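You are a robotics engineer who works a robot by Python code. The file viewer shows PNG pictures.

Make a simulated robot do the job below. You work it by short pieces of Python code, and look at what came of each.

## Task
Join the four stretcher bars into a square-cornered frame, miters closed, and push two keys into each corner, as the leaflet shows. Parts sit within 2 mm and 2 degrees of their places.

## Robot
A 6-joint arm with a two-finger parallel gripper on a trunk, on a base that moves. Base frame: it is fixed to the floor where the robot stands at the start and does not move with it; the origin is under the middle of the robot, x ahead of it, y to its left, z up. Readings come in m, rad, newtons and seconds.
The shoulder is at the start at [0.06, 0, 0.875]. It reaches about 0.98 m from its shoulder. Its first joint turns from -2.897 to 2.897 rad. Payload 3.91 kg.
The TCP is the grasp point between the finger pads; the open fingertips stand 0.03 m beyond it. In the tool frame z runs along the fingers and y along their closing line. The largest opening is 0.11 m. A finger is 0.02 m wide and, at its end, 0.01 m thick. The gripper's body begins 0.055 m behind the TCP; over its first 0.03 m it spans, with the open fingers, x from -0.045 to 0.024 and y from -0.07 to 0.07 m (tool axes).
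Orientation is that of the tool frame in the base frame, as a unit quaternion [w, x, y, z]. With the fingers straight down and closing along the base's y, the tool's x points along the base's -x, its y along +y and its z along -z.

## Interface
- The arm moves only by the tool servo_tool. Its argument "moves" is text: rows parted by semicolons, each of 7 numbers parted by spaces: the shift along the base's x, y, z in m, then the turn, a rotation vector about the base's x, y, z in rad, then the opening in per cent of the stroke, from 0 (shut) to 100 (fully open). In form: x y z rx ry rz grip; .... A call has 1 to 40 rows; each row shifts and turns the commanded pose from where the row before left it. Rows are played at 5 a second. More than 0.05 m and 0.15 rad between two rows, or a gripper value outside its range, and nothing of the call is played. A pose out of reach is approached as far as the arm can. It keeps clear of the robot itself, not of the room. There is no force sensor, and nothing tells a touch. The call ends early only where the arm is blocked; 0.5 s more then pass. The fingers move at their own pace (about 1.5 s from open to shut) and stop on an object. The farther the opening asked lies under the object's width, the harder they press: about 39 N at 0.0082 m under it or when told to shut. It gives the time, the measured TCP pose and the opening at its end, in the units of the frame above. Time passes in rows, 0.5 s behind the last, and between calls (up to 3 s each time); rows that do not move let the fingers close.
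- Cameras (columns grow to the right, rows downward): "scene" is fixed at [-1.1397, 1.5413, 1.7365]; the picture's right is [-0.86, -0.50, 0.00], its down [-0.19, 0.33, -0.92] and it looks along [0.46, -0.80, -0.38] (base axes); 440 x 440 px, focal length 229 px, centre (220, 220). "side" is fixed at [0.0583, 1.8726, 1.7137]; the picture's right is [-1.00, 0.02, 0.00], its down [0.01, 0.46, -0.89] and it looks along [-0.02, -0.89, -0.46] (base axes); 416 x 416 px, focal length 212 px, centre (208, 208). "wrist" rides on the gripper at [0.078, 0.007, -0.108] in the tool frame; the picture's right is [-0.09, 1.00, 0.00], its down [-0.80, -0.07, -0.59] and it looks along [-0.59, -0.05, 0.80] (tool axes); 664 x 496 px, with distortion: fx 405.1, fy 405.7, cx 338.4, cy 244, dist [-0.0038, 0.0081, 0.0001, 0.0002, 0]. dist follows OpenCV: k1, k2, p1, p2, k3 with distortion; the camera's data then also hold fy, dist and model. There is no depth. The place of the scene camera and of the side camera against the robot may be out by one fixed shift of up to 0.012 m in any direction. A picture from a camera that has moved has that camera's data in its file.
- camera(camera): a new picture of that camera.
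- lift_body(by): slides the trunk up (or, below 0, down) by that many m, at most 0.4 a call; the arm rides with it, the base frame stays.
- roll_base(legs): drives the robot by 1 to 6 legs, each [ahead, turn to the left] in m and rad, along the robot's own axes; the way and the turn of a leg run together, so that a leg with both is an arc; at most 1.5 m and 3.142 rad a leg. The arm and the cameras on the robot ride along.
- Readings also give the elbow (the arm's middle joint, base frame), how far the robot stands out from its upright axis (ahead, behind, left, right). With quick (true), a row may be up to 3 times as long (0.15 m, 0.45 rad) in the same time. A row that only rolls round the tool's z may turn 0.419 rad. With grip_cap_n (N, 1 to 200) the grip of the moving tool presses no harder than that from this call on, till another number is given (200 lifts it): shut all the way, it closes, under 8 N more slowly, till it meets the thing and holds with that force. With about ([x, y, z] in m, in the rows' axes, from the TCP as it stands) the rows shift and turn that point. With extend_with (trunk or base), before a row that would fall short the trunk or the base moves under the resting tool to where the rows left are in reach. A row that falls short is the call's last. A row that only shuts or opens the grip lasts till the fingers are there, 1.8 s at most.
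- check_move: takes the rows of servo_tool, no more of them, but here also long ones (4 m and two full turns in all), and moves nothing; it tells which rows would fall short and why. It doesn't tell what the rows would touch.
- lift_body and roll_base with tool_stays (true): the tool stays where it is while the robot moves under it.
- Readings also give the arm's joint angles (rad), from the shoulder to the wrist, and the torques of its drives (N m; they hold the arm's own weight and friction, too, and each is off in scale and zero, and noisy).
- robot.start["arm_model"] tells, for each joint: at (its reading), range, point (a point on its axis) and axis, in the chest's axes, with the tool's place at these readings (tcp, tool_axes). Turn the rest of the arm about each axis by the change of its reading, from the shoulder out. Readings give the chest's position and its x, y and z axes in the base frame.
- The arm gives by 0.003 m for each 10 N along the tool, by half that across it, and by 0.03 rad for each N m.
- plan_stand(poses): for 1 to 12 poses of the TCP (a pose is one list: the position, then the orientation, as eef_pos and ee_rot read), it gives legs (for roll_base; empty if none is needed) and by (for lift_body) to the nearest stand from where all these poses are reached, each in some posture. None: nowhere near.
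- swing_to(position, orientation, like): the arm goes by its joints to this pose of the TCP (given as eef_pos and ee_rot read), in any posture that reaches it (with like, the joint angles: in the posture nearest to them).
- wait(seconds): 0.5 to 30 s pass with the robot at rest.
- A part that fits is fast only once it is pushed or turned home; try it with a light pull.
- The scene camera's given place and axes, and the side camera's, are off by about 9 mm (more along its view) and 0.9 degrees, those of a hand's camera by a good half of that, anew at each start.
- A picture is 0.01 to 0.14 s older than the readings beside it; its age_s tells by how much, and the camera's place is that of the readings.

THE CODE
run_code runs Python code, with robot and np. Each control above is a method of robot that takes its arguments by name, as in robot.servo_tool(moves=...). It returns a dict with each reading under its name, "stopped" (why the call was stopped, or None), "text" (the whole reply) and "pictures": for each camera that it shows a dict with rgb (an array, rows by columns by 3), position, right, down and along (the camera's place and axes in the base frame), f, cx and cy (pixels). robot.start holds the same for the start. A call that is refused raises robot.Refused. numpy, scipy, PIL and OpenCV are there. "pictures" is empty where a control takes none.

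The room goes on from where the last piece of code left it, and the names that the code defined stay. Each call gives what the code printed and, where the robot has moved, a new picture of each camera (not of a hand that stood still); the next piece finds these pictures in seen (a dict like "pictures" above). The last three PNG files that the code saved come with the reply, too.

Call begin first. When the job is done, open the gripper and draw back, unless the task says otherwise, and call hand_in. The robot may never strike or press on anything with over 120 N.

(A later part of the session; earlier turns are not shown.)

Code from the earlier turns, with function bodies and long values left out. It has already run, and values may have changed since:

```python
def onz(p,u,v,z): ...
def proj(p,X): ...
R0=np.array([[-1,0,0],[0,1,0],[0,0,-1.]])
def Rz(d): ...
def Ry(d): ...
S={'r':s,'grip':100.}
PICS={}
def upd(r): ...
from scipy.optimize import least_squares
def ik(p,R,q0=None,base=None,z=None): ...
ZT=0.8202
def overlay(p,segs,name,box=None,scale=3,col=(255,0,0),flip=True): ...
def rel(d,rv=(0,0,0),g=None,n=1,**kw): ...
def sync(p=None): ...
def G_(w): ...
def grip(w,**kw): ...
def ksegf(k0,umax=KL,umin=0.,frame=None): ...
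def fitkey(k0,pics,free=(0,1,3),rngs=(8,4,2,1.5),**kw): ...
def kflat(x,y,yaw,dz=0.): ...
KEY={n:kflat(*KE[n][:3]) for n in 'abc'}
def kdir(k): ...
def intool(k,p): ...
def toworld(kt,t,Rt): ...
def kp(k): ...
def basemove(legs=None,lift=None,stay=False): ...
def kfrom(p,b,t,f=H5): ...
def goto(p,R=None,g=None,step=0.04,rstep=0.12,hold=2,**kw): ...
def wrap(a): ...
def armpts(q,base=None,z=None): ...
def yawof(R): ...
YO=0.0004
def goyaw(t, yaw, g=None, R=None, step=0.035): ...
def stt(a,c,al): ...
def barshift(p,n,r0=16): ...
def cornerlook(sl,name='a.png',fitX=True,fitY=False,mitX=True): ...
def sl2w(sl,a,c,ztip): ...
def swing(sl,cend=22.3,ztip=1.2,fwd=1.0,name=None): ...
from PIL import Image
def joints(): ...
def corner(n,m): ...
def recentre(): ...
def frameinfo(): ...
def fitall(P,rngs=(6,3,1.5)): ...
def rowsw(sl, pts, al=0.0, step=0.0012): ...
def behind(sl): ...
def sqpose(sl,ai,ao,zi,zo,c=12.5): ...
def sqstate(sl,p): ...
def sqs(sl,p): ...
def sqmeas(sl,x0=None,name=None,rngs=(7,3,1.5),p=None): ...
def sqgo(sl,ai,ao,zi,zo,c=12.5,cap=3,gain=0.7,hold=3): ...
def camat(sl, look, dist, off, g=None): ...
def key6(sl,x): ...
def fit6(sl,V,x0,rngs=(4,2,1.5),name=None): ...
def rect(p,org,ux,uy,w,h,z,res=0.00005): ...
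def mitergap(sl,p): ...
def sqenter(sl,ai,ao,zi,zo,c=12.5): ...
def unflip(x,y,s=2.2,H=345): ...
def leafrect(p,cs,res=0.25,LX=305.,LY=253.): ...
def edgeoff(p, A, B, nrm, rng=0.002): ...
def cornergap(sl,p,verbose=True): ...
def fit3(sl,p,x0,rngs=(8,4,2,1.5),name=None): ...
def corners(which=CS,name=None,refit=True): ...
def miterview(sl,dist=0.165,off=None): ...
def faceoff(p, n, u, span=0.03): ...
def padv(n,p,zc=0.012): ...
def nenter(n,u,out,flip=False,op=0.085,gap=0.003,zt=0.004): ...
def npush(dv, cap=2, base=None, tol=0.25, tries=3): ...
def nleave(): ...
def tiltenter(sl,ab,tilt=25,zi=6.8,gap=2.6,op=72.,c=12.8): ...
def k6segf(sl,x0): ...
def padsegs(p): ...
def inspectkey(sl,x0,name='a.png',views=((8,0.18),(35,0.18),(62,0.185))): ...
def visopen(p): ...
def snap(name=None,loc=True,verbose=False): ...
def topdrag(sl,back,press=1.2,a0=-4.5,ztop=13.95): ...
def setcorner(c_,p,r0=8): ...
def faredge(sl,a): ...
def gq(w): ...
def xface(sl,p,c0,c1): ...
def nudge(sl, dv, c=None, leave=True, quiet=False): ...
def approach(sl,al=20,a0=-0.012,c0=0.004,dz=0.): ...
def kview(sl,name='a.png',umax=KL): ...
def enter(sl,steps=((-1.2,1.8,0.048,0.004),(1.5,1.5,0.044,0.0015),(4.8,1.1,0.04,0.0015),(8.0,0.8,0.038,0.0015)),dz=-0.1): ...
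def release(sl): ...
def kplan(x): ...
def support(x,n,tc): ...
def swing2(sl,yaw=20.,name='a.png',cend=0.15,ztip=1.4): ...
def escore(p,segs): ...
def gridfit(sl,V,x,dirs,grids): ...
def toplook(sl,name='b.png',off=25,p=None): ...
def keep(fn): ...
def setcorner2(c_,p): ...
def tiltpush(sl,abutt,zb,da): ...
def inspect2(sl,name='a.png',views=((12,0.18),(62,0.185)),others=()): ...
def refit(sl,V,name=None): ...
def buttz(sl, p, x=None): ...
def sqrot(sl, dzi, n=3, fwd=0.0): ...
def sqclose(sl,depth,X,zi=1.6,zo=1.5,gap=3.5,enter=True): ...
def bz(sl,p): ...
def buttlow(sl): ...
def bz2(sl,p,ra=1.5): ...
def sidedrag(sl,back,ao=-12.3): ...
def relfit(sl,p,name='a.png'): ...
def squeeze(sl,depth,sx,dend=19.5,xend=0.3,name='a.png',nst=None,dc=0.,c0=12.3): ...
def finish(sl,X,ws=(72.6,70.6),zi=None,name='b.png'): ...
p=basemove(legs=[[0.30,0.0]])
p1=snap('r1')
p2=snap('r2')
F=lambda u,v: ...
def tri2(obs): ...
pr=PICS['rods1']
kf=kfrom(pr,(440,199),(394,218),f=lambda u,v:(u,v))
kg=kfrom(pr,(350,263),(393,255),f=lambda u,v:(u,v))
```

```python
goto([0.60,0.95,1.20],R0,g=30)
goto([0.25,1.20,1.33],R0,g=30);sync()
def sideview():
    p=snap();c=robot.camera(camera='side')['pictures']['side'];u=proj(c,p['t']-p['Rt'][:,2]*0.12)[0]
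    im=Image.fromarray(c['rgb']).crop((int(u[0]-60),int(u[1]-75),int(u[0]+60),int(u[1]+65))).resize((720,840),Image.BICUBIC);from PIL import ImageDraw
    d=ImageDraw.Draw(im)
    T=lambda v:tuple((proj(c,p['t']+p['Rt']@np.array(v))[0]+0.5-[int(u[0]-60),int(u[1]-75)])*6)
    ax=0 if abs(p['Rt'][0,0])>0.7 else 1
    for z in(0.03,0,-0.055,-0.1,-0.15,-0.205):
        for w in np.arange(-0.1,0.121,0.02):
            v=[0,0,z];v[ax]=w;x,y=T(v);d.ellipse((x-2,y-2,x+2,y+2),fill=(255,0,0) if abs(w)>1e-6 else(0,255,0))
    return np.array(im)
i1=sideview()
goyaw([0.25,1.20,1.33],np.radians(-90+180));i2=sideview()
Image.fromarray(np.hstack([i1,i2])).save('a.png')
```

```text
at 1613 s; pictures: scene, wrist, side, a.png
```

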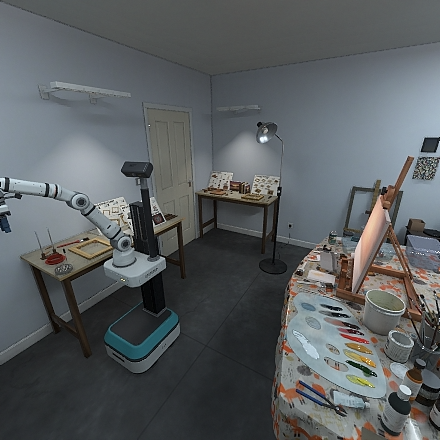

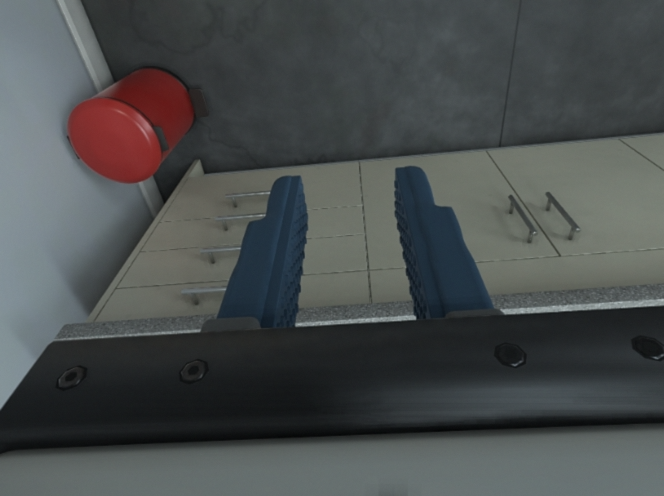

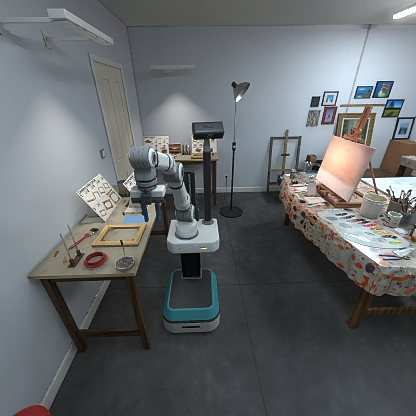

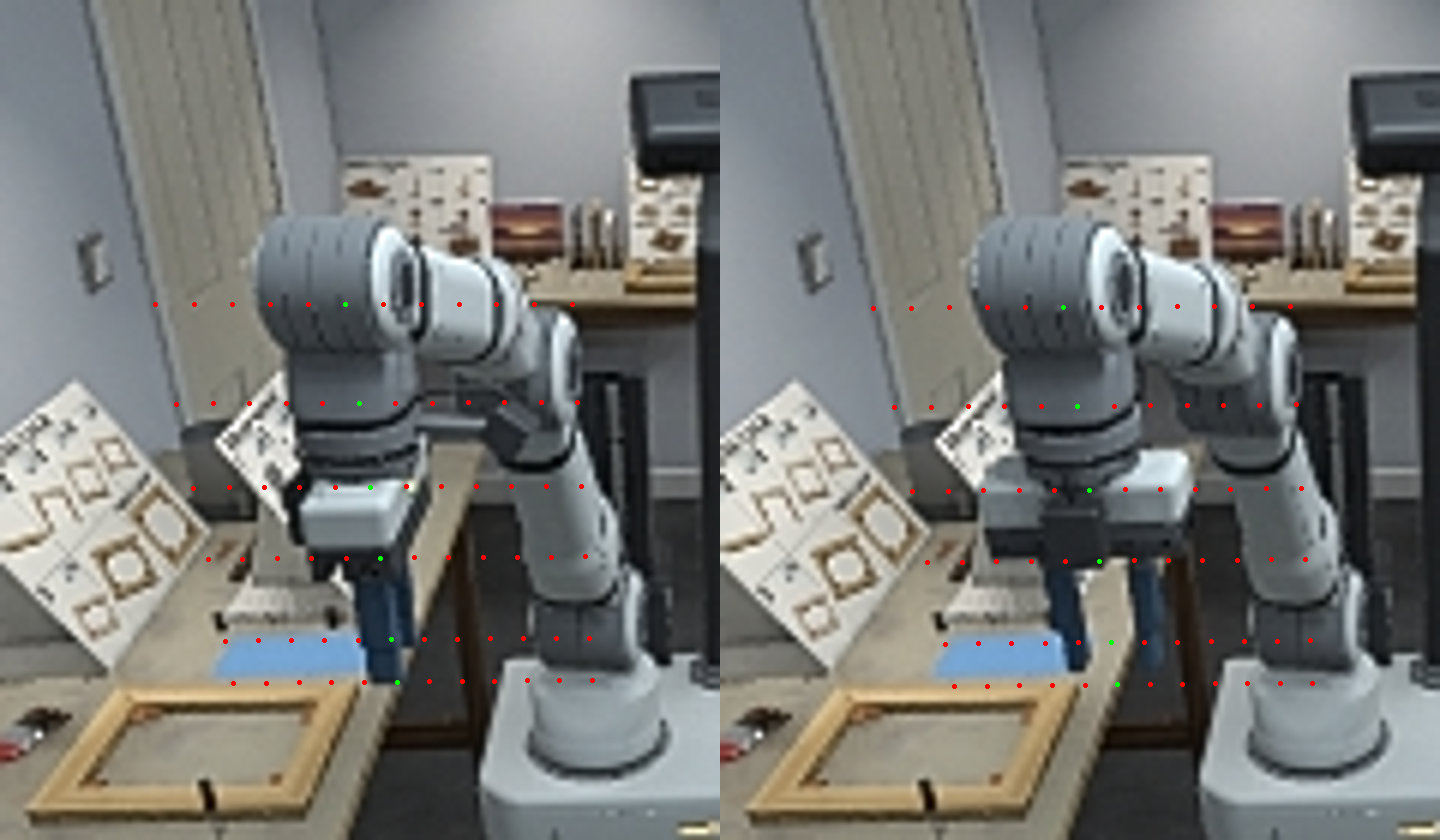

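```python
def boxpts(x,y,z,st=0.008):
    g=[np.linspace(a,b,max(2,int((b-a)/st)+1)) for a,b in(x,y,z)];return np.array(np.meshgrid(*g)).reshape(3,-1).T
HANDP={'body':np.r_[boxpts((-.026,.026),(-.07,.07),(-.11,-.055)),boxpts((-.046,-.02),(-.02,.02),(-.11,-.055))],'cam':boxpts((.03,.108),(-.025,.035),(-.16,-.09))}
RODS=[(0.848,0.820),(0.848,0.900)]
def roddist(P_):
    P_=np.atleast_2d(P_);return min(np.sqrt(np.hypot(P_[:,0]-x,P_[:,1]-y)**2+np.maximum(0,P_[:,2]-1.058)**2).min() for x,y in RODS)-0.004
def clear2(t,R,op,base=None,z=None,q0=None):
    q,e=ik(np.array(t),R,q0=q0,base=base,z=z);o,tcp=armpts(q,base,z);out={}
    parts={k:(t+v@R.T,0) for k,v in HANDP.items()}
    parts['fing']=(t+np.r_[boxpts((-.012,.012),(op/2,op/2+.018),(-.055,.01)),boxpts((-.012,.012),(-op/2-.018,-op/2),(-.055,.01))]@R.T,0)
    seg=lambda a,b:a+(b-a)*np.linspace(0,1,30)[:,None]
    parts['wrist']=(seg(t-R[:,2]*0.11,o[-2]),0.04);parts['w6']=(o[-2][None],0.06);parts['fore']=(seg(o[-2],o[-3]),0.042)
    rd={k:roddist(P_)-r for k,(P_,r) in parts.items()};wl={k:1.067-P_[:,0].max()-r for k,(P_,r) in parts.items()};tb={k:P_[:,2].min()-r-ZT for k,(P_,r) in parts.items() if k!='fing'}
    m=lambda d:'%s %.0f'%(min(d,key=d.get),1e3*min(d.values()))
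    return 'e %.4f q %s rods %s | wall %s | table %s'%(e,q.round(2),m(rd),m(wl),m(tb))
def leanR(yaw,lean): return Rz(yaw)@Ry(-lean)@R0   # lean>0: hand leans back over the camera side
print([np.round(v,3) for v in armpts(S['r']['joint angles'])[0]],S['p']['t'])
kf,kg=KEY['f'],KEY['g']
for by in(0.40,0.58):
  B_=(0.248,by,0.0);print('base y',by)
  for lean in(25,35):
    for u in(0.010,0.04):
      c_=np.r_[kf[:2],ZT+0.004]+kdir(kf)*u
      for yaw,l in((np.degrees(kf[3])+180,lean),(np.degrees(kf[3]),-lean)):
        R=leanR(yaw,l);t=c_-R[:,2]*0.03;q0=[0.4,0.9,0,0.9,0,1.3,wrap(0.3-np.radians(yaw))]
        print(' f',lean,u,round(yaw),clear2(t,R,0.03,B_,1.178,q0))
  c_=np.r_[kg[:2],ZT+0.004]+kdir(kg)*0.028
  for lean in(12,20,30):
    for yaw,l in((np.degrees(kg[3])-90,lean),(np.degrees(kg[3])+90,-lean)):
        R=leanR(yaw,l);t=c_-R[:,2]*0.03;q0=[0.4,0.9,0,0.9,0,1.3,wrap(0.4-np.radians(yaw))]
        print(' g',lean,round(yaw),clear2(t,R,0.07,B_,1.178,q0))
```

```text
[array([0.184, 0.663, 0.867]), array([0.184, 0.663, 1.027]), array([0.209, 0.867, 1.372]), array([0.221, 0.964, 1.448]), array([0.249, 1.199, 1.535]), array([0.249, 1.199, 1.465])] [0.2493 1.2005 1.3289]
base y 0.4
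 f 25 0.01 118 e 0.0000 q [-0.52  1.55  0.    0.43  0.47  1.19 -1.72] rods body 8 | wall w6 44 | table cam 67
 f 25 0.01 -62 e 0.0000 q [-0.52  1.55  0.    0.43  0.47  1.19  1.42] rods body 8 | wall w6 44 | table body 62
 f 25 0.04 118 e 0.0000 q [-0.48  1.55  0.    0.43  0.47  1.21 -1.76] rods body 33 | wall w6 30 | table cam 67
 f 25 0.04 -62 e 0.0000 q [-0.48  1.55  0.    0.43  0.47  1.21  1.38] rods body 33 | wall w6 30 | table body 62
 f 35 0.01 118 e 0.0000 q [-0.48  1.63  0.    0.32  0.64  1.28 -1.81] rods body 19 | wall w6 27 | table cam 40
 f 35 0.01 -62 e 0.0000 q [-0.48  1.63  0.    0.32  0.64  1.28  1.34] rods body 19 | wall w6 27 | table body 47
 f 35 0.04 118 e 0.0000 q [-0.44  1.66  0.    0.25  0.63  1.33 -1.82] rods body 48 | wall w6 13 | table cam 40
 f 35 0.04 -62 e 0.0000 q [-0.44  1.66  0.    0.25  0.63  1.32  1.32] rods body 48 | wall w6 13 | table body 47
 g 12 12 e 0.0000 q [-0.53  1.55  0.    0.38 -0.08  1.01  0.35] rods cam 22 | wall body 25 | table body 82
 g 12 192 e 0.0000 q [-0.53  1.55  0.    0.38 -0.08  1.01 -2.79] rods fore 46 | wall cam -31 | table body 78
 g 20 12 e 0.0000 q [-0.54  1.38  0.    0.77 -0.18  0.67  0.45] rods cam 20 | wall body 38 | table body 75
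 g 20 192 e 0.0000 q [-0.54  1.38  0.    0.77 -0.18  0.67 -2.69] rods w6 30 | wall cam -11 | table body 68
 g 30 12 e 0.0000 q [-0.56  1.3   0.    1.   -0.48  0.38  0.75] rods w6 6 | wall fing 44 | table cam 54
 g 30 192 e 0.0000 q [-0.56  1.3   0.    1.   -0.48  0.38 -2.39] rods w6 5 | wall cam 15 | table body 55
base y 0.58
 f 25 0.01 118 e 0.0000 q [-0.29  1.25  0.    1.09  0.53  0.96 -2.11] rods body 8 | wall w6 44 | table cam 67
 f 25 0.01 -62 e 0.0000 q [-0.29  1.25  0.    1.09  0.53  0.96  1.03] rods body 8 | wall w6 44 | table body 62
 f 25 0.04 118 e 0.0000 q [-0.25  1.27  0.    1.05  0.51  1.   -2.13] rods body 33 | wall w6 30 | table cam 67
 f 25 0.04 -62 e 0.0000 q [-0.25  1.27  0.    1.05  0.51  1.    1.01] rods body 33 | wall w6 30 | table body 62
 f 35 0.01 118 e 0.0000 q [-0.24  1.31  0.    1.01  0.68  1.09 -2.23] rods body 19 | wall w6 27 | table cam 40
 f 35 0.01 -62 e 0.0000 q [-0.24  1.31  0.    1.01  0.68  1.09  0.92] rods body 19 | wall w6 27 | table body 47
 f 35 0.04 118 e 0.0000 q [-0.2   1.34  0.    0.96  0.65  1.14 -2.23] rods body 48 | wall w6 13 | table cam 40
 f 35 0.04 -62 e 0.0000 q [-0.2   1.34  0.    0.96  0.65  1.14  0.91] rods body 48 | wall w6 13 | table body 47
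 g 12 12 e 0.0000 q [-0.3   1.23  0.    1.09 -0.03  0.62  0.11] rods cam 22 | wall body 25 | table body 82
 g 12 192 e 0.0042 q [-0.31  1.23  0.    1.09 -0.05  0.62 -3.  ] rods fore 45 | wall cam -31 | table body 78
 g 20 12 e 0.0000 q [-0.31  1.17  0.    1.25 -0.08  0.37  0.16] rods cam 20 | wall body 38 | table body 75
 g 20 192 e 0.0000 q [-0.31  1.17  0.    1.25 -0.08  0.37 -2.98] rods w6 30 | wall cam -11 | table body 68
 g 30 12 e 0.0000 q [-0.31  1.14  0.    1.41 -0.56  0.09  0.64] rods w6 6 | wall fing 44 | table cam 54
 g 30 192 e 0.0000 q [-0.31  1.14  0.    1.41 -0.56  0.09 -2.5 ] rods w6 5 | wall cam 15 | table body 55
at 1613 s; pictures: none, as the robot has not moved
```

```python
goyaw([0.20,1.08,1.28],np.radians(90))
upd(robot.lift_body(by=0.148))
upd(robot.roll_base(legs=[[-0.05,0.0],[0.0,-1.581]]));print(S['r']['robot x, y, heading'],S['r']['stopped'],S['r']['stands out'])
b=S['r']['robot x, y, heading']
p=basemove(legs=[[0.246-b[0],0.0]]);print(S['r']['text'],p['t'],p['nm'])
```

```text
[0.1842, 0.5852, 0.029] None [0.521, 0.26, 0.263, 0.263]
clock: 1623.8
eef_pos: [0.7256, 0.5723, 1.4255]
ee_rot: [-0.002, -0.004, 1.0, 0.0]
opening: 0.033
joint angles: [0.047, 0.031, 0.0, 1.489, 0.002, 1.627, -0.033]
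joint torques: [-0.38, -7.77, -0.39, -9.99, -0.02, 0.08, -0.02]
elbow: [0.3557, 0.5827, 1.5767]
trunk travel left (down, up): [-0.6, 0.01]
robot x, y, heading: [0.2488, 0.5779, 0.028]
stands out: [0.523, 0.26, 0.263, 0.263]
chest position: [0.2481, 0.5802, 1.1751]
chest axes: [[0.9997, 0.0226, -0.0009], [-0.0226, 0.9997, 0.0001], [0.0009, -0.0001, 1.0]] [0.7246 0.5721 1.4249] 315
at 1624 s; pictures: scene, wrist, side
```

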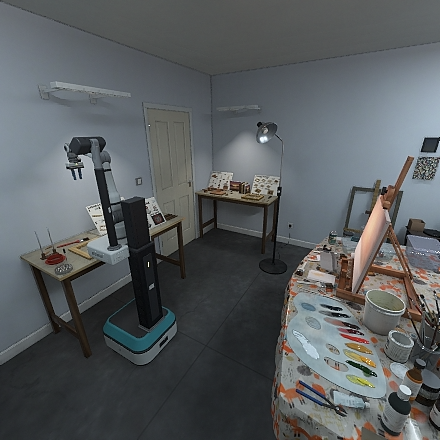

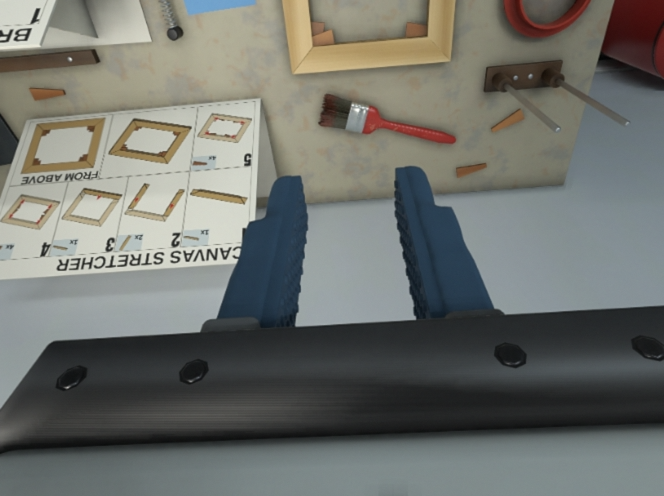

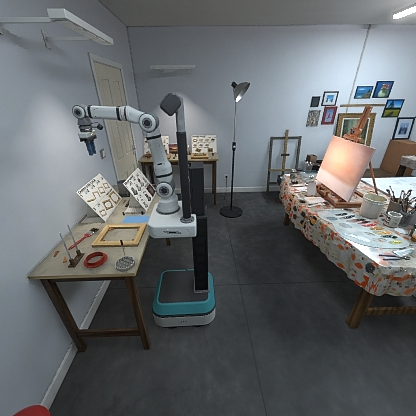

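```python
def pathclear(W_,R,op,n=4):
    q=S['r']['joint angles']
    for a,b in zip(W_[:-1],W_[1:]):
        for f in np.linspace(0,1,n+1)[1:]:
            t=np.array(a)+(np.array(b)-a)*f;print('  ',t.round(3),clear2(t,R,op))
def ftarget(k,lean=21,u=0.034,zg=0.0006):
    R=leanR(np.degrees(k[3])+180,lean);c_=np.r_[k[:2],ZT+0.010*np.sin(np.radians(lean))+zg]+kdir(k)*u
    return c_-R[:,2]*0.03-R[:,1]*YO,R
t,R=ftarget(KEY['f'])
goyaw([0.76,0.62,1.05],yawof(leanR(118,0)),g=G_(0.030),R=R);sync()
W_=[S['cp'].copy(),[0.93,0.66,0.92],t+[0,0,0.04],t]
pathclear(W_,R,0.03,3)
```

```text
[0.817 0.634 1.008] e 0.0000 q [ 0.05  0.68  0.    1.78  0.41  0.91 -2.37] rods body 147 | wall cam 154 | table body 229
   [0.873 0.647 0.964] e 0.0000 q [ 0.02  0.86  0.    1.56  0.4   0.94 -2.33] rods body 142 | wall cam 97 | table body 186
   [0.93 0.66 0.92] e 0.0000 q [ 0.    1.05  0.    1.3   0.39  1.   -2.28] rods body 153 | wall cam 40 | table body 142
   [0.931 0.718 0.911] e 0.0000 q [-0.08  1.07  0.    1.27  0.41  0.98 -2.21] rods body 102 | wall cam 39 | table body 133
   [0.932 0.776 0.902] e 0.0000 q [-0.17  1.11  0.    1.21  0.43  0.97 -2.14] rods body 60 | wall cam 38 | table body 123
   [0.933 0.834 0.892] e 0.0000 q [-0.25  1.16  0.    1.13  0.44  0.98 -2.05] rods body 22 | wall cam 38 | table body 114
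   [0.933 0.834 0.879] e 0.0000 q [-0.25  1.19  0.    1.12  0.44  0.97 -2.06] rods body 22 | wall cam 38 | table body 101
   [0.933 0.834 0.866] e 0.0000 q [-0.25  1.21  0.    1.1   0.44  0.96 -2.07] rods body 22 | wall cam 38 | table body 88
   [0.933 0.834 0.852] e 0.0000 q [-0.25  1.24  0.    1.09  0.45  0.95 -2.07] rods body 22 | wall cam 38 | table body 74
at 1628 s; pictures: scene, wrist, side
```

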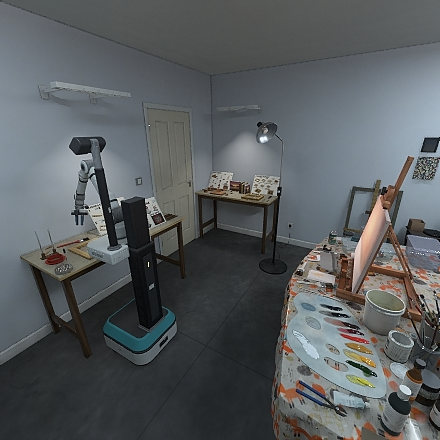

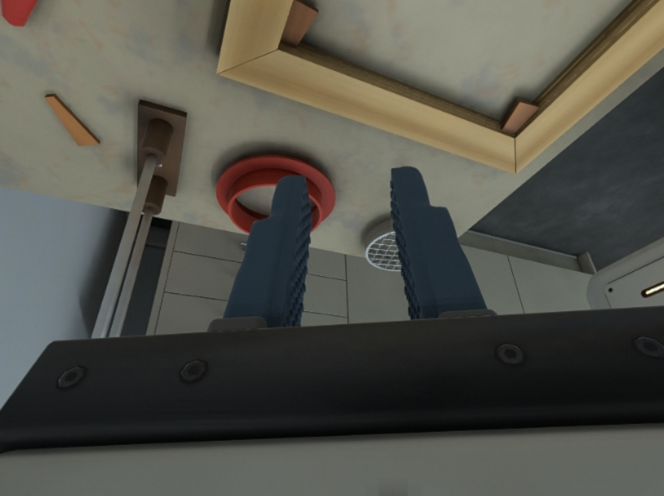

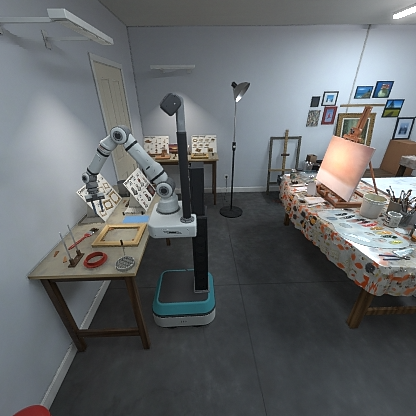

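```python
goto([0.93,0.66,0.92],step=0.02);p=sync();print(p['nm'])
goto([0.932,0.79,0.90],step=0.015);pa=snap('fa');print(pa['nm'],S['cp']-pa['t'])
goto(t+[0,0,0.025],step=0.01);p=snap('fb');print(p['nm'],S['cp']-p['t'])
k,i=fitkey(KEY['f'],[p]);print(kp(k),i)
kz,i=fitkey(k,[p,pa],free=(0,1,2,3),rngs=(3,1.5));print(kp(kz),i)
overlay(p,ksegf(k)(k,p),'a.png',box=(230,100,470,340),scale=4)
```

```text
48
81 [-0.0006  0.0005  0.0004]
42 [-0.0006  0.0003 -0.0001]
[912.13 873.05 822.65][-62.91   0.     0.  ] {'n': 53, 'med': 0.41, 'sd': array([0.15, 0.1 , 4.5 ])}
[911.05 873.66 821.49][-61.84   0.     0.  ] {'n': 95, 'med': 0.18, 'sd': array([0.13, 0.23, 0.25, 3.16])}
at 1634 s; pictures: scene, wrist, side, a.png
```

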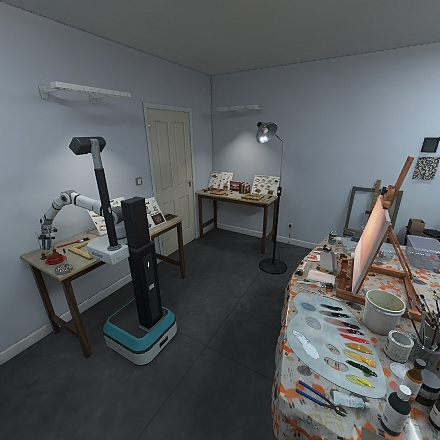

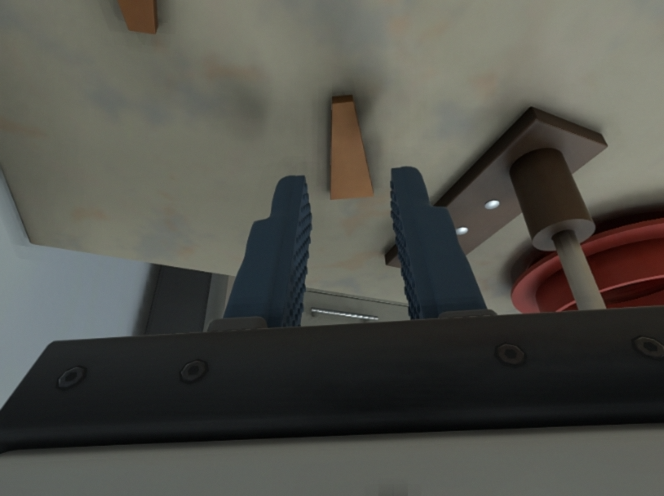

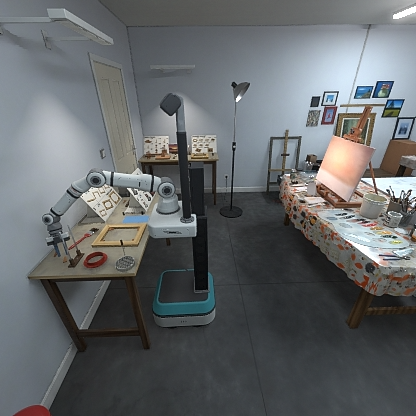

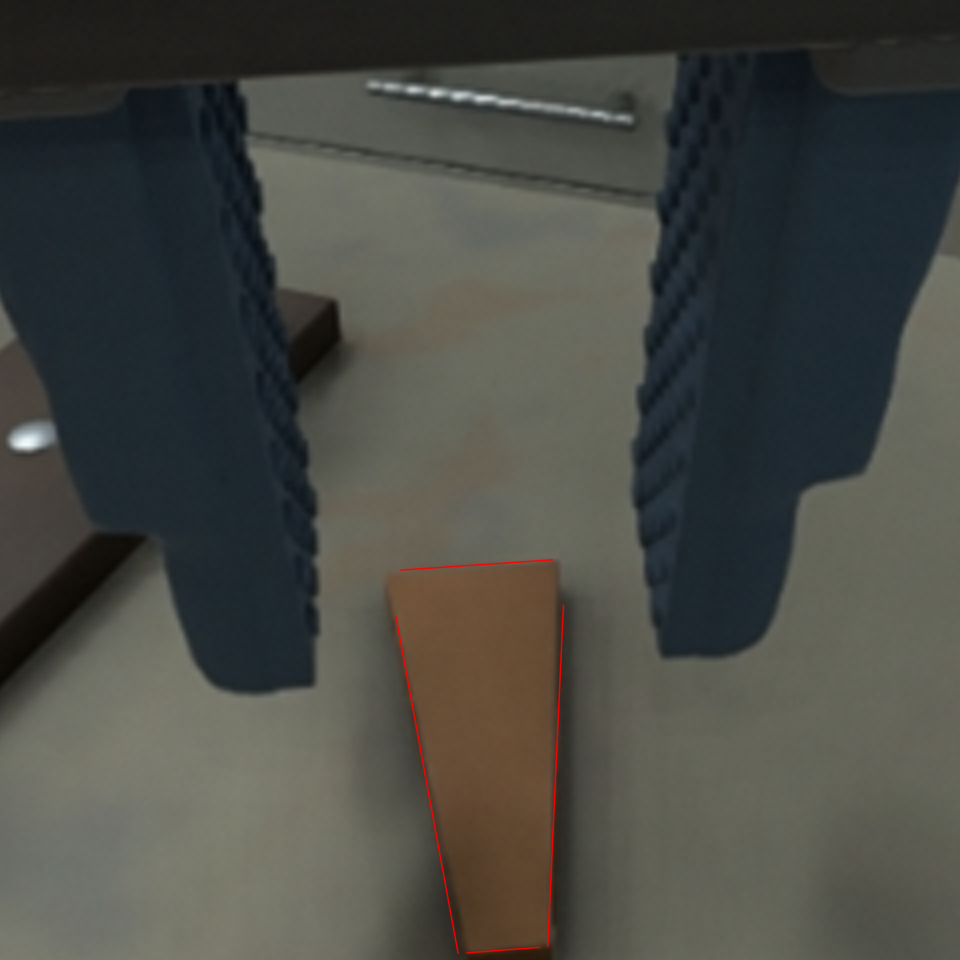

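```python
k,i=fitkey(kz,[p],free=(0,1,2,3),rngs=(3,1.5));print(kp(k),i)
t,R=ftarget(kz);bb=S['cp']-p['t']
goto(t+bb+[0,0,0.004],step=0.006);p=snap('fc');print(p['nm'],(p['t']-t)*1e3)
k,i=fitkey(kz,[p],free=(0,1,2,3),rngs=(3,1.5));print(kp(k),i)
k3,i=fitkey(kz,[p,PICS['fb'],pa],free=(0,1,2,3),rngs=(3,1.5));print(kp(k3),i)
overlay(p,ksegf(k)(k,p),'a.png',box=(230,100,470,340),scale=4)
```

```text
[911.47 873.9  821.48][-62.29   0.     0.  ] {'n': 58, 'med': 0.25, 'sd': array([0.19, 0.25, 0.3 , 3.81])}
35 [-0.4923 -0.0469  4.4397]
[911.53 874.07 821.52][-61.85   0.     0.  ] {'n': 57, 'med': 0.16, 'sd': array([0.14, 0.23, 0.23, 2.97])}
[911.26 874.22 821.19][-62.14   0.     0.  ] {'n': 158, 'med': 0.32, 'sd': array([0.16, 0.24, 0.26, 3.08])}
at 1636 s; pictures: scene, wrist, side, a.png
```

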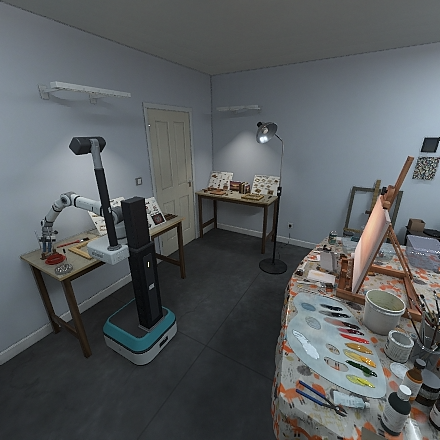

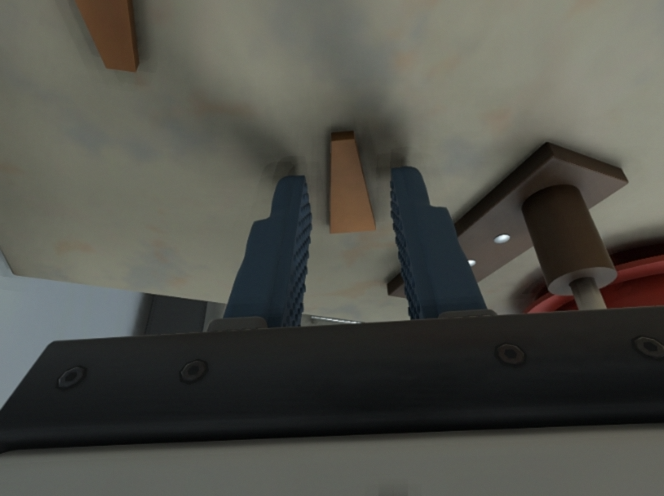

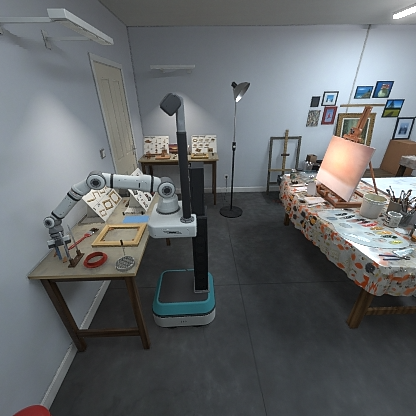

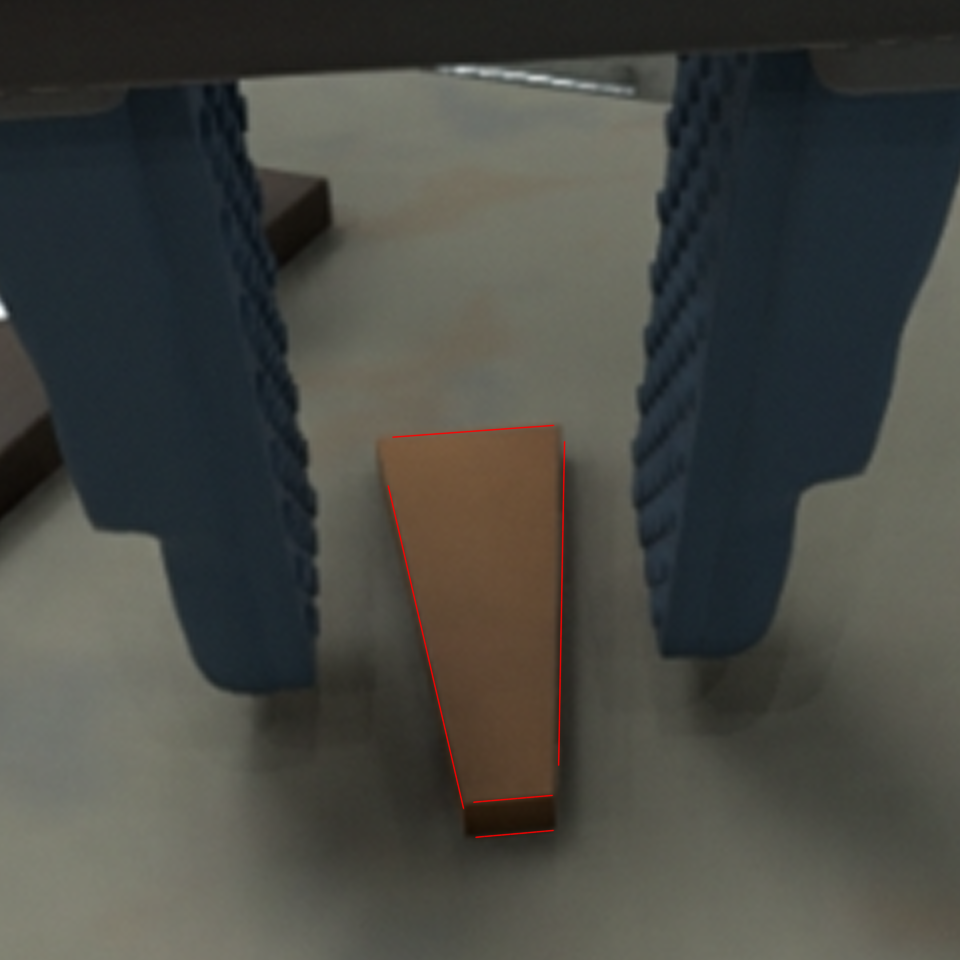

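```python
rel((0,0,-0.0050),n=3);rel((0,0,0));p=snap();print((p['t']-t)*1e3)
k,i=fitkey(k,[p],free=(0,1,2,3),rngs=(3,1.5));print(kp(k),i);ktf=intool(k,p);print(kp(ktf))
grip(0,grip_cap_n=8);rel((0,0,0),n=2);p=snap();print(p['open'])
rel((0,0,0.012),n=4);rel((0,0,0),n=2);p=snap();print(p['open'])
kt,i=fitkey(ktf,[p],free=(0,1,3,4),rngs=(4,2,1.5),frame='tool');print('held',kp(kt),i,kp(toworld(kt,p['t'],p['Rt'])))
overlay(p,ksegf(kt,frame='tool')(kt,p),'a.png',box=(230,100,470,340),scale=4)
```

```text
[-0.8523 -0.4303 -0.8218]
[911.53 874.03 821.63][-61.67   0.     0.  ] {'n': 51, 'med': 0.11, 'sd': array([0.15, 0.23, 0.22, 2.77])}
[ 31.11  -1.08 -44.02][-179.7    21.01   -0.07]
0.0113
0.0
held [ 26.    -6.16 -44.02][-187.27   26.99   -0.07] {'n': 27, 'med': 0.15, 'sd': array([ 0.53,  0.12,  3.62, 11.15])} [918.14 872.73 831.6 ][-68.45   6.32  -2.75]
at 1641 s; pictures: scene, wrist, side, a.png
```

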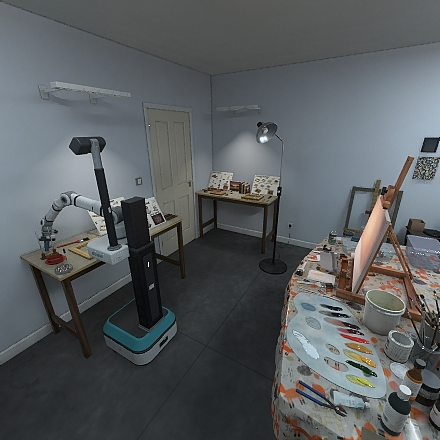

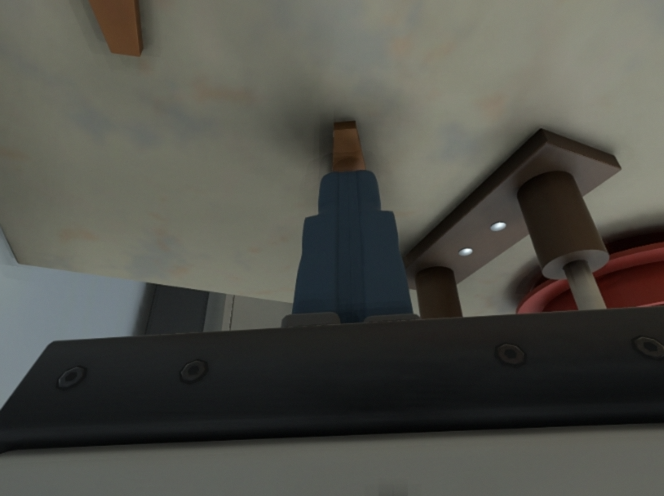

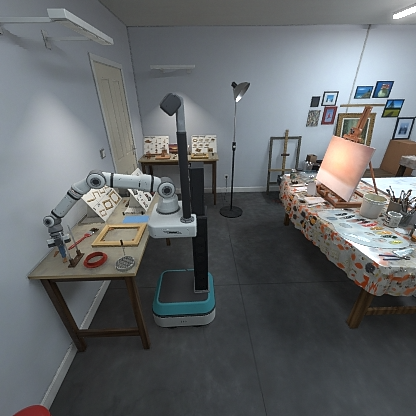

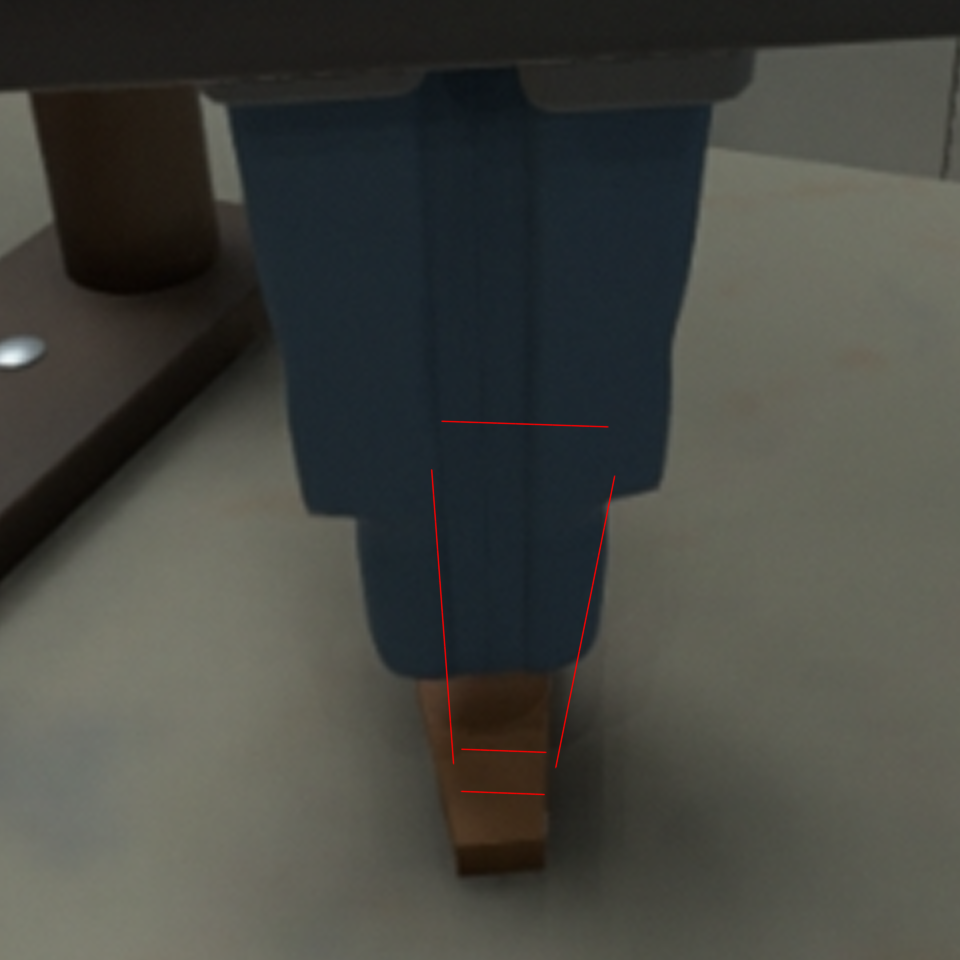

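```python
grip(0.03,grip_cap_n=200);p=snap();k,i=fitkey(k,[p],free=(0,1,3),rngs=(4,2,1.5));print(kp(k),i);KEY['f']=k.copy()
goto(S['cp']+[0,0,0.03],step=0.01,hold=0);goto([0.93,0.70,0.93],step=0.02);sync()
def btarget(k,lean=42,uc=0.0,zg=0.0006,top=True):
    # hand leans toward the key's tip; the fingers' lowest corner stands at uc along the key
    R=leanR(np.degrees(k[3]),-lean) if top else leanR(np.degrees(k[3])+180,lean);l=np.radians(lean)
    c_=np.r_[k[:2],ZT+0.010*np.sin(l)+zg]+kdir(k)*(uc-0.010*np.cos(l))
    return c_-R[:,2]*0.03-R[:,1]*YO,R
for top in(True,False):
  for lean in(35,40,45):
    t,R=btarget(k,lean,top=top);print(top,lean,clear2(t,R,0.03,q0=[-0.25,1.3,0,1,0.6,1.1,0.9 if top else -2.2]))
```

```text
[909.81 875.11 821.63][-62.21   0.     0.  ] {'n': 57, 'med': 0.29, 'sd': array([0.12, 0.08, 4.54])}
True 35 e 0.0000 q [-0.24  1.29  0.    1.06  0.7   1.06  0.92] rods body 6 | wall w6 39 | table body 50
True 40 e 0.0000 q [-0.22  1.32  0.    1.02  0.76  1.13  0.88] rods body 8 | wall w6 31 | table body 43
True 45 e 0.0000 q [-0.2   1.36  0.    0.98  0.82  1.2   0.84] rods body 14 | wall w6 23 | table body 35
False 35 e 0.0000 q [-0.24  1.29  0.    1.06  0.7   1.06 -2.22] rods body 7 | wall w6 38 | table cam 43
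False 40 e 0.0000 q [-0.22  1.32  0.    1.02  0.76  1.13 -2.26] rods body 9 | wall w6 30 | table cam 30
False 45 e 0.0000 q [-0.2   1.36  0.    0.97  0.82  1.21 -2.29] rods body 14 | wall w6 23 | table cam 16
at 1646 s; pictures: scene, wrist, side
```

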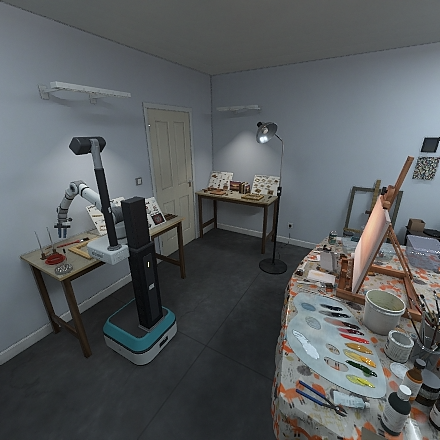

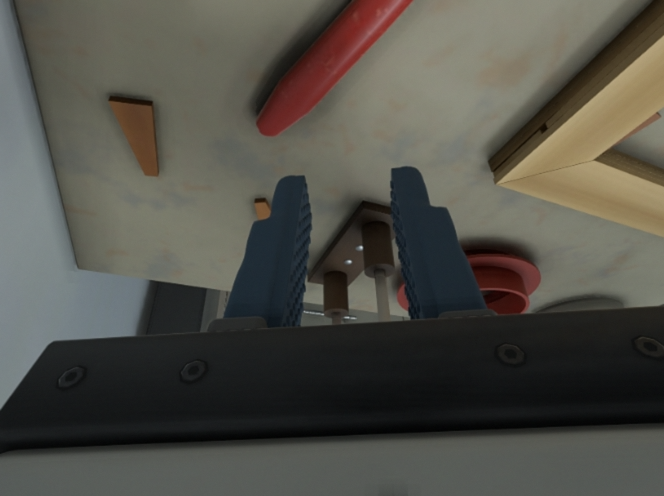

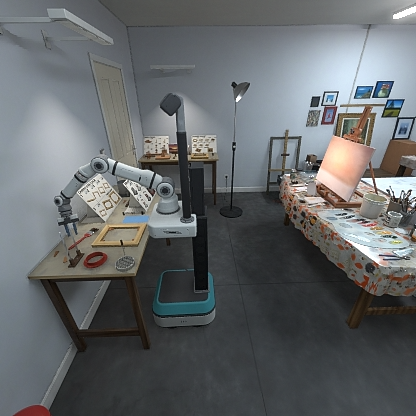

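```python
k=KEY['f'];t,R=btarget(k,46,uc=0.001)
goto([0.86,0.60,1.02],step=0.02);
goyaw([0.86,0.60,1.02],k[3]);goto([0.88,0.66,1.0],R,step=0.02);sync()
W_=[S['cp'].copy(),t+kdir(k)*0.02+[-0.012,-0.07,0.05],t+kdir(k)*0.012+[0,0,0.02],t]
pathclear(W_,R,0.03,3)
```

```text
[0.891 0.698 0.967] e 0.0000 q [0.05 1.04 0.   1.32 0.71 1.32 0.69] rods fing 108 | wall w6 48 | table body 152
   [0.902 0.736 0.933] e 0.0000 q [-0.01  1.13  0.    1.24  0.74  1.29  0.72] rods fing 81 | wall w6 36 | table body 118
   [0.914 0.773 0.899] e 0.0000 q [-0.07  1.22  0.    1.13  0.77  1.27  0.75] rods fing 53 | wall w6 24 | table body 84
   [0.917 0.799 0.889] e 0.0000 q [-0.1   1.26  0.    1.09  0.79  1.26  0.78] rods fing 35 | wall w6 21 | table body 74
   [0.92  0.825 0.879] e 0.0000 q [-0.14  1.29  0.    1.04  0.8   1.25  0.81] rods fing 31 | wall w6 19 | table body 64
   [0.922 0.85  0.869] e 0.0000 q [-0.18  1.34  0.    0.97  0.82  1.25  0.85] rods body 27 | wall w6 16 | table body 54
   [0.92  0.854 0.862] e 0.0000 q [-0.18  1.35  0.    0.97  0.82  1.24  0.84] rods body 23 | wall w6 18 | table body 47
   [0.919 0.858 0.855] e 0.0000 q [-0.19  1.36  0.    0.97  0.83  1.23  0.84] rods body 19 | wall w6 20 | table body 40
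   [0.917 0.861 0.849] e 0.0000 q [-0.19  1.37  0.    0.96  0.83  1.22  0.84] rods body 16 | wall w6 22 | table body 34
at 1656 s; pictures: scene, wrist, side
```

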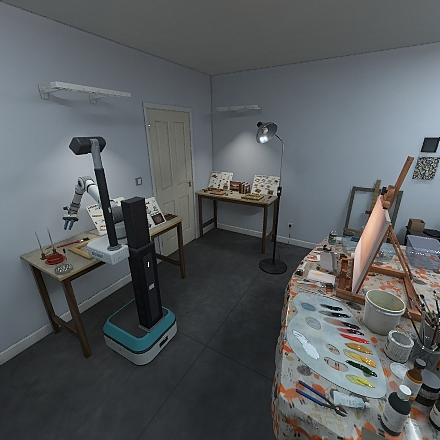

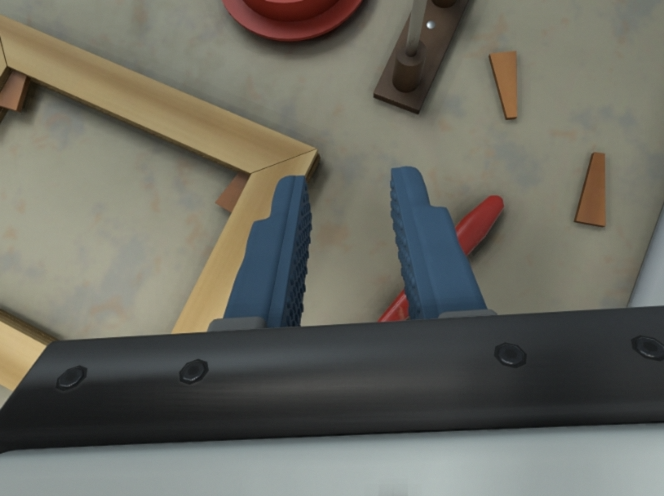

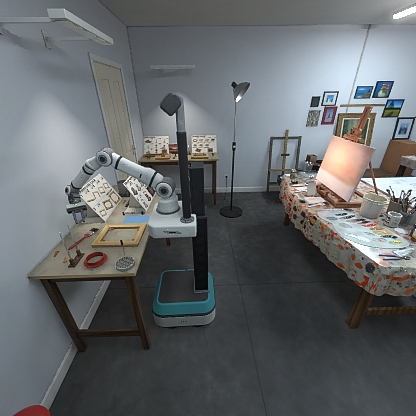

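```python
goto(W_[1],step=0.015);p=sync();pa=p;print(p['nm'])
goto(t+[0,-0.008,0.02],step=0.01);p=snap();pb=p;print(p['nm'],S['cp']-p['t'])
k,i=fitkey(kflat(k[0],k[1],k[3]),[p]);print(kp(k),i)
kz,i=fitkey(k,[p,pa],free=(0,1,2,3),rngs=(3,1.5));print(kp(kz),i)
t,R=btarget(k,46,uc=0.001);bb=S['cp']-p['t']
goto(t+bb+[0,0,0.005],step=0.005);p=snap();print(p['nm'],(p['t']-t)*1e3)
k,i=fitkey(k,[p]);print(kp(k),i);kz,i=fitkey(k,[p,pa,pb],free=(0,1,2,3),rngs=(3,1.5));print(kp(kz),i)
overlay(p,ksegf(k)(k,p),'a.png',box=(230,100,470,340),scale=4)
```

```text
51
28 [-0.001  -0.0003 -0.0002]
[909.84 873.89 822.65][-61.79   0.     0.  ] {'n': 64, 'med': 0.24, 'sd': array([0.09, 0.08, 3.22])}
[909.66 874.2  821.16][-61.8   0.    0. ] {'n': 119, 'med': 0.07, 'sd': array([0.05, 0.07, 0.19, 1.56])}
26 [-0.5009  0.6194  4.7627]
[909.9  873.87 822.65][-61.9   0.    0. ] {'n': 61, 'med': 0.22, 'sd': array([0.08, 0.07, 2.96])}
[909.7  874.16 821.18][-61.84   0.     0.  ] {'n': 181, 'med': 0.07, 'sd': array([0.04, 0.05, 0.16, 1.26])}
at 1662 s; pictures: scene, wrist, side, a.png
```

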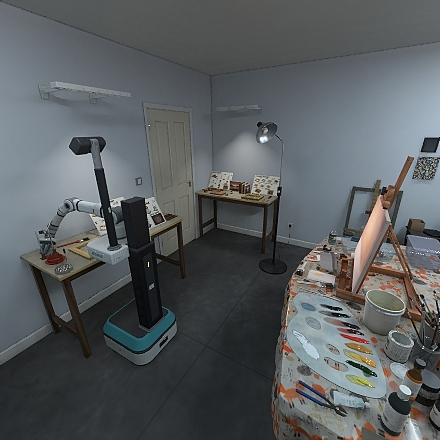

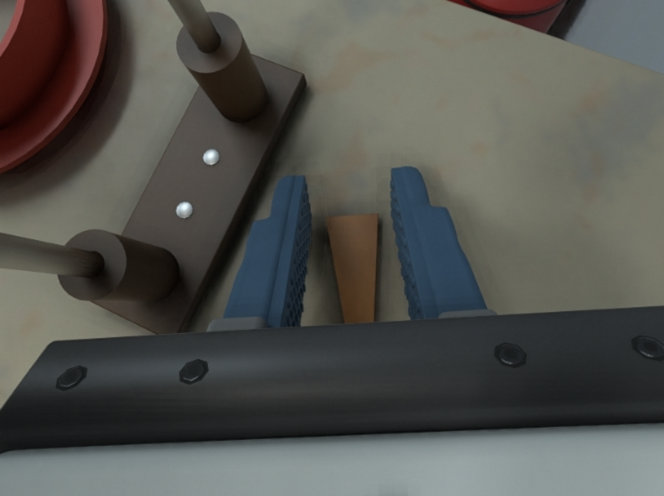

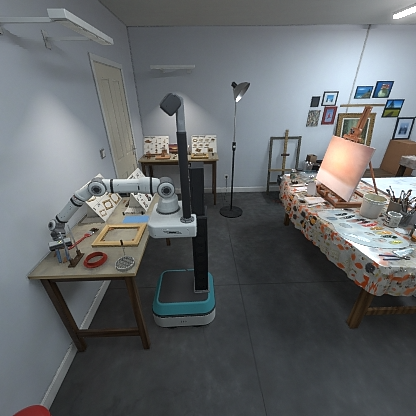

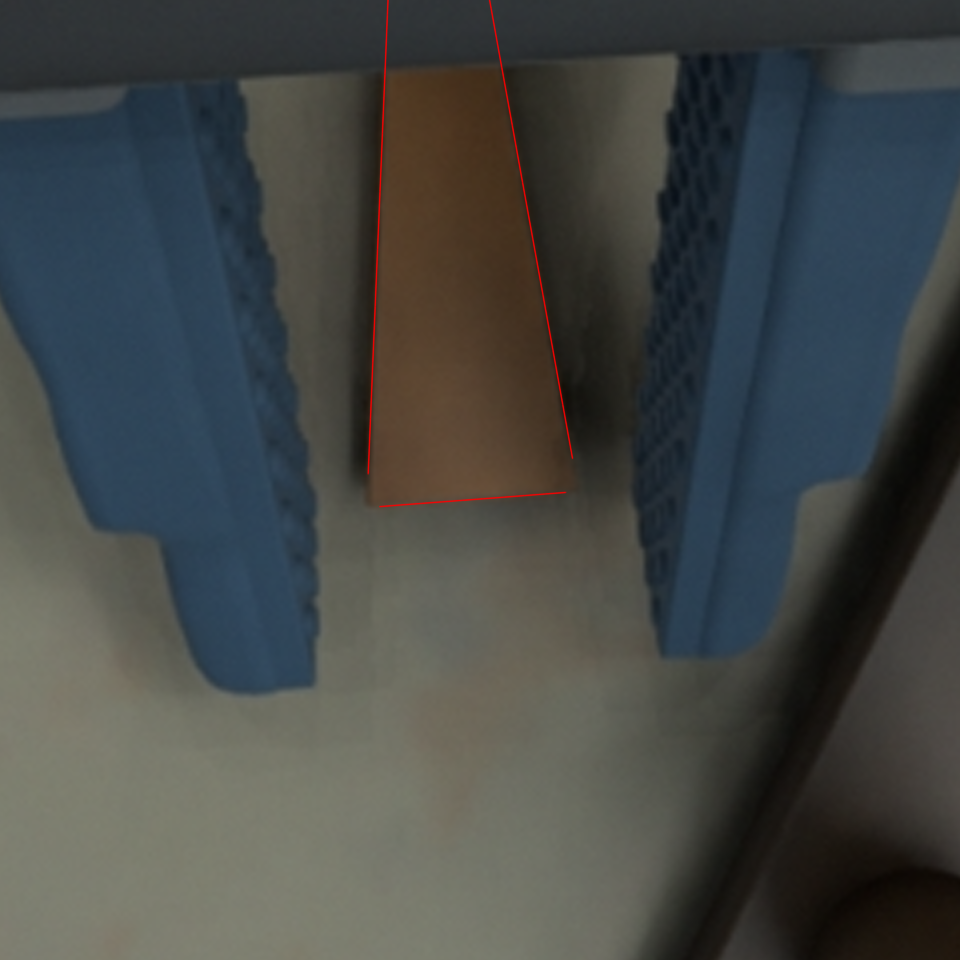

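```python
rel((0,0,-0.0058),n=3);rel((0,0,0));p=snap();print((p['t']-t)*1e3)
k,i=fitkey(kz,[p],rngs=(3,1.5));print(kp(k),i);ktf=intool(k,p);print(kp(ktf))
grip(0,grip_cap_n=8);p=snap();print(p['open'])
rel((0,0,0.012),n=3);rel((0,0,0),n=2);p=snap();print(p['open'])
kt,i=fitkey(ktf,[p],free=(0,1,3,4),rngs=(4,2,1.5),frame='tool');print('held',kp(kt),i,kp(toworld(kt,p['t'],p['Rt'])))
overlay(p,ksegf(kt,frame='tool')(kt,p),'a.png',box=(230,100,470,340),scale=4)
```

```text
[-0.0616  0.8409 -0.0898]
[909.58 874.09 821.18][-61.81   0.     0.  ] {'n': 62, 'med': 0.06, 'sd': array([0.05, 0.06, 2.09])}
[  9.18  -0.26 -30.09][ 0.44 45.76 -0.53]
0.0203
0.0203
held [  8.76   0.36 -30.09][ 0.21 45.11 -0.53] {'n': 63, 'med': 0.11, 'sd': array([ 0.09,  0.07,  3.74, 22.61])} [910.66 874.32 832.13][-61.86  -0.58  -0.26]
at 1666 s; pictures: scene, wrist, side, a.png
```

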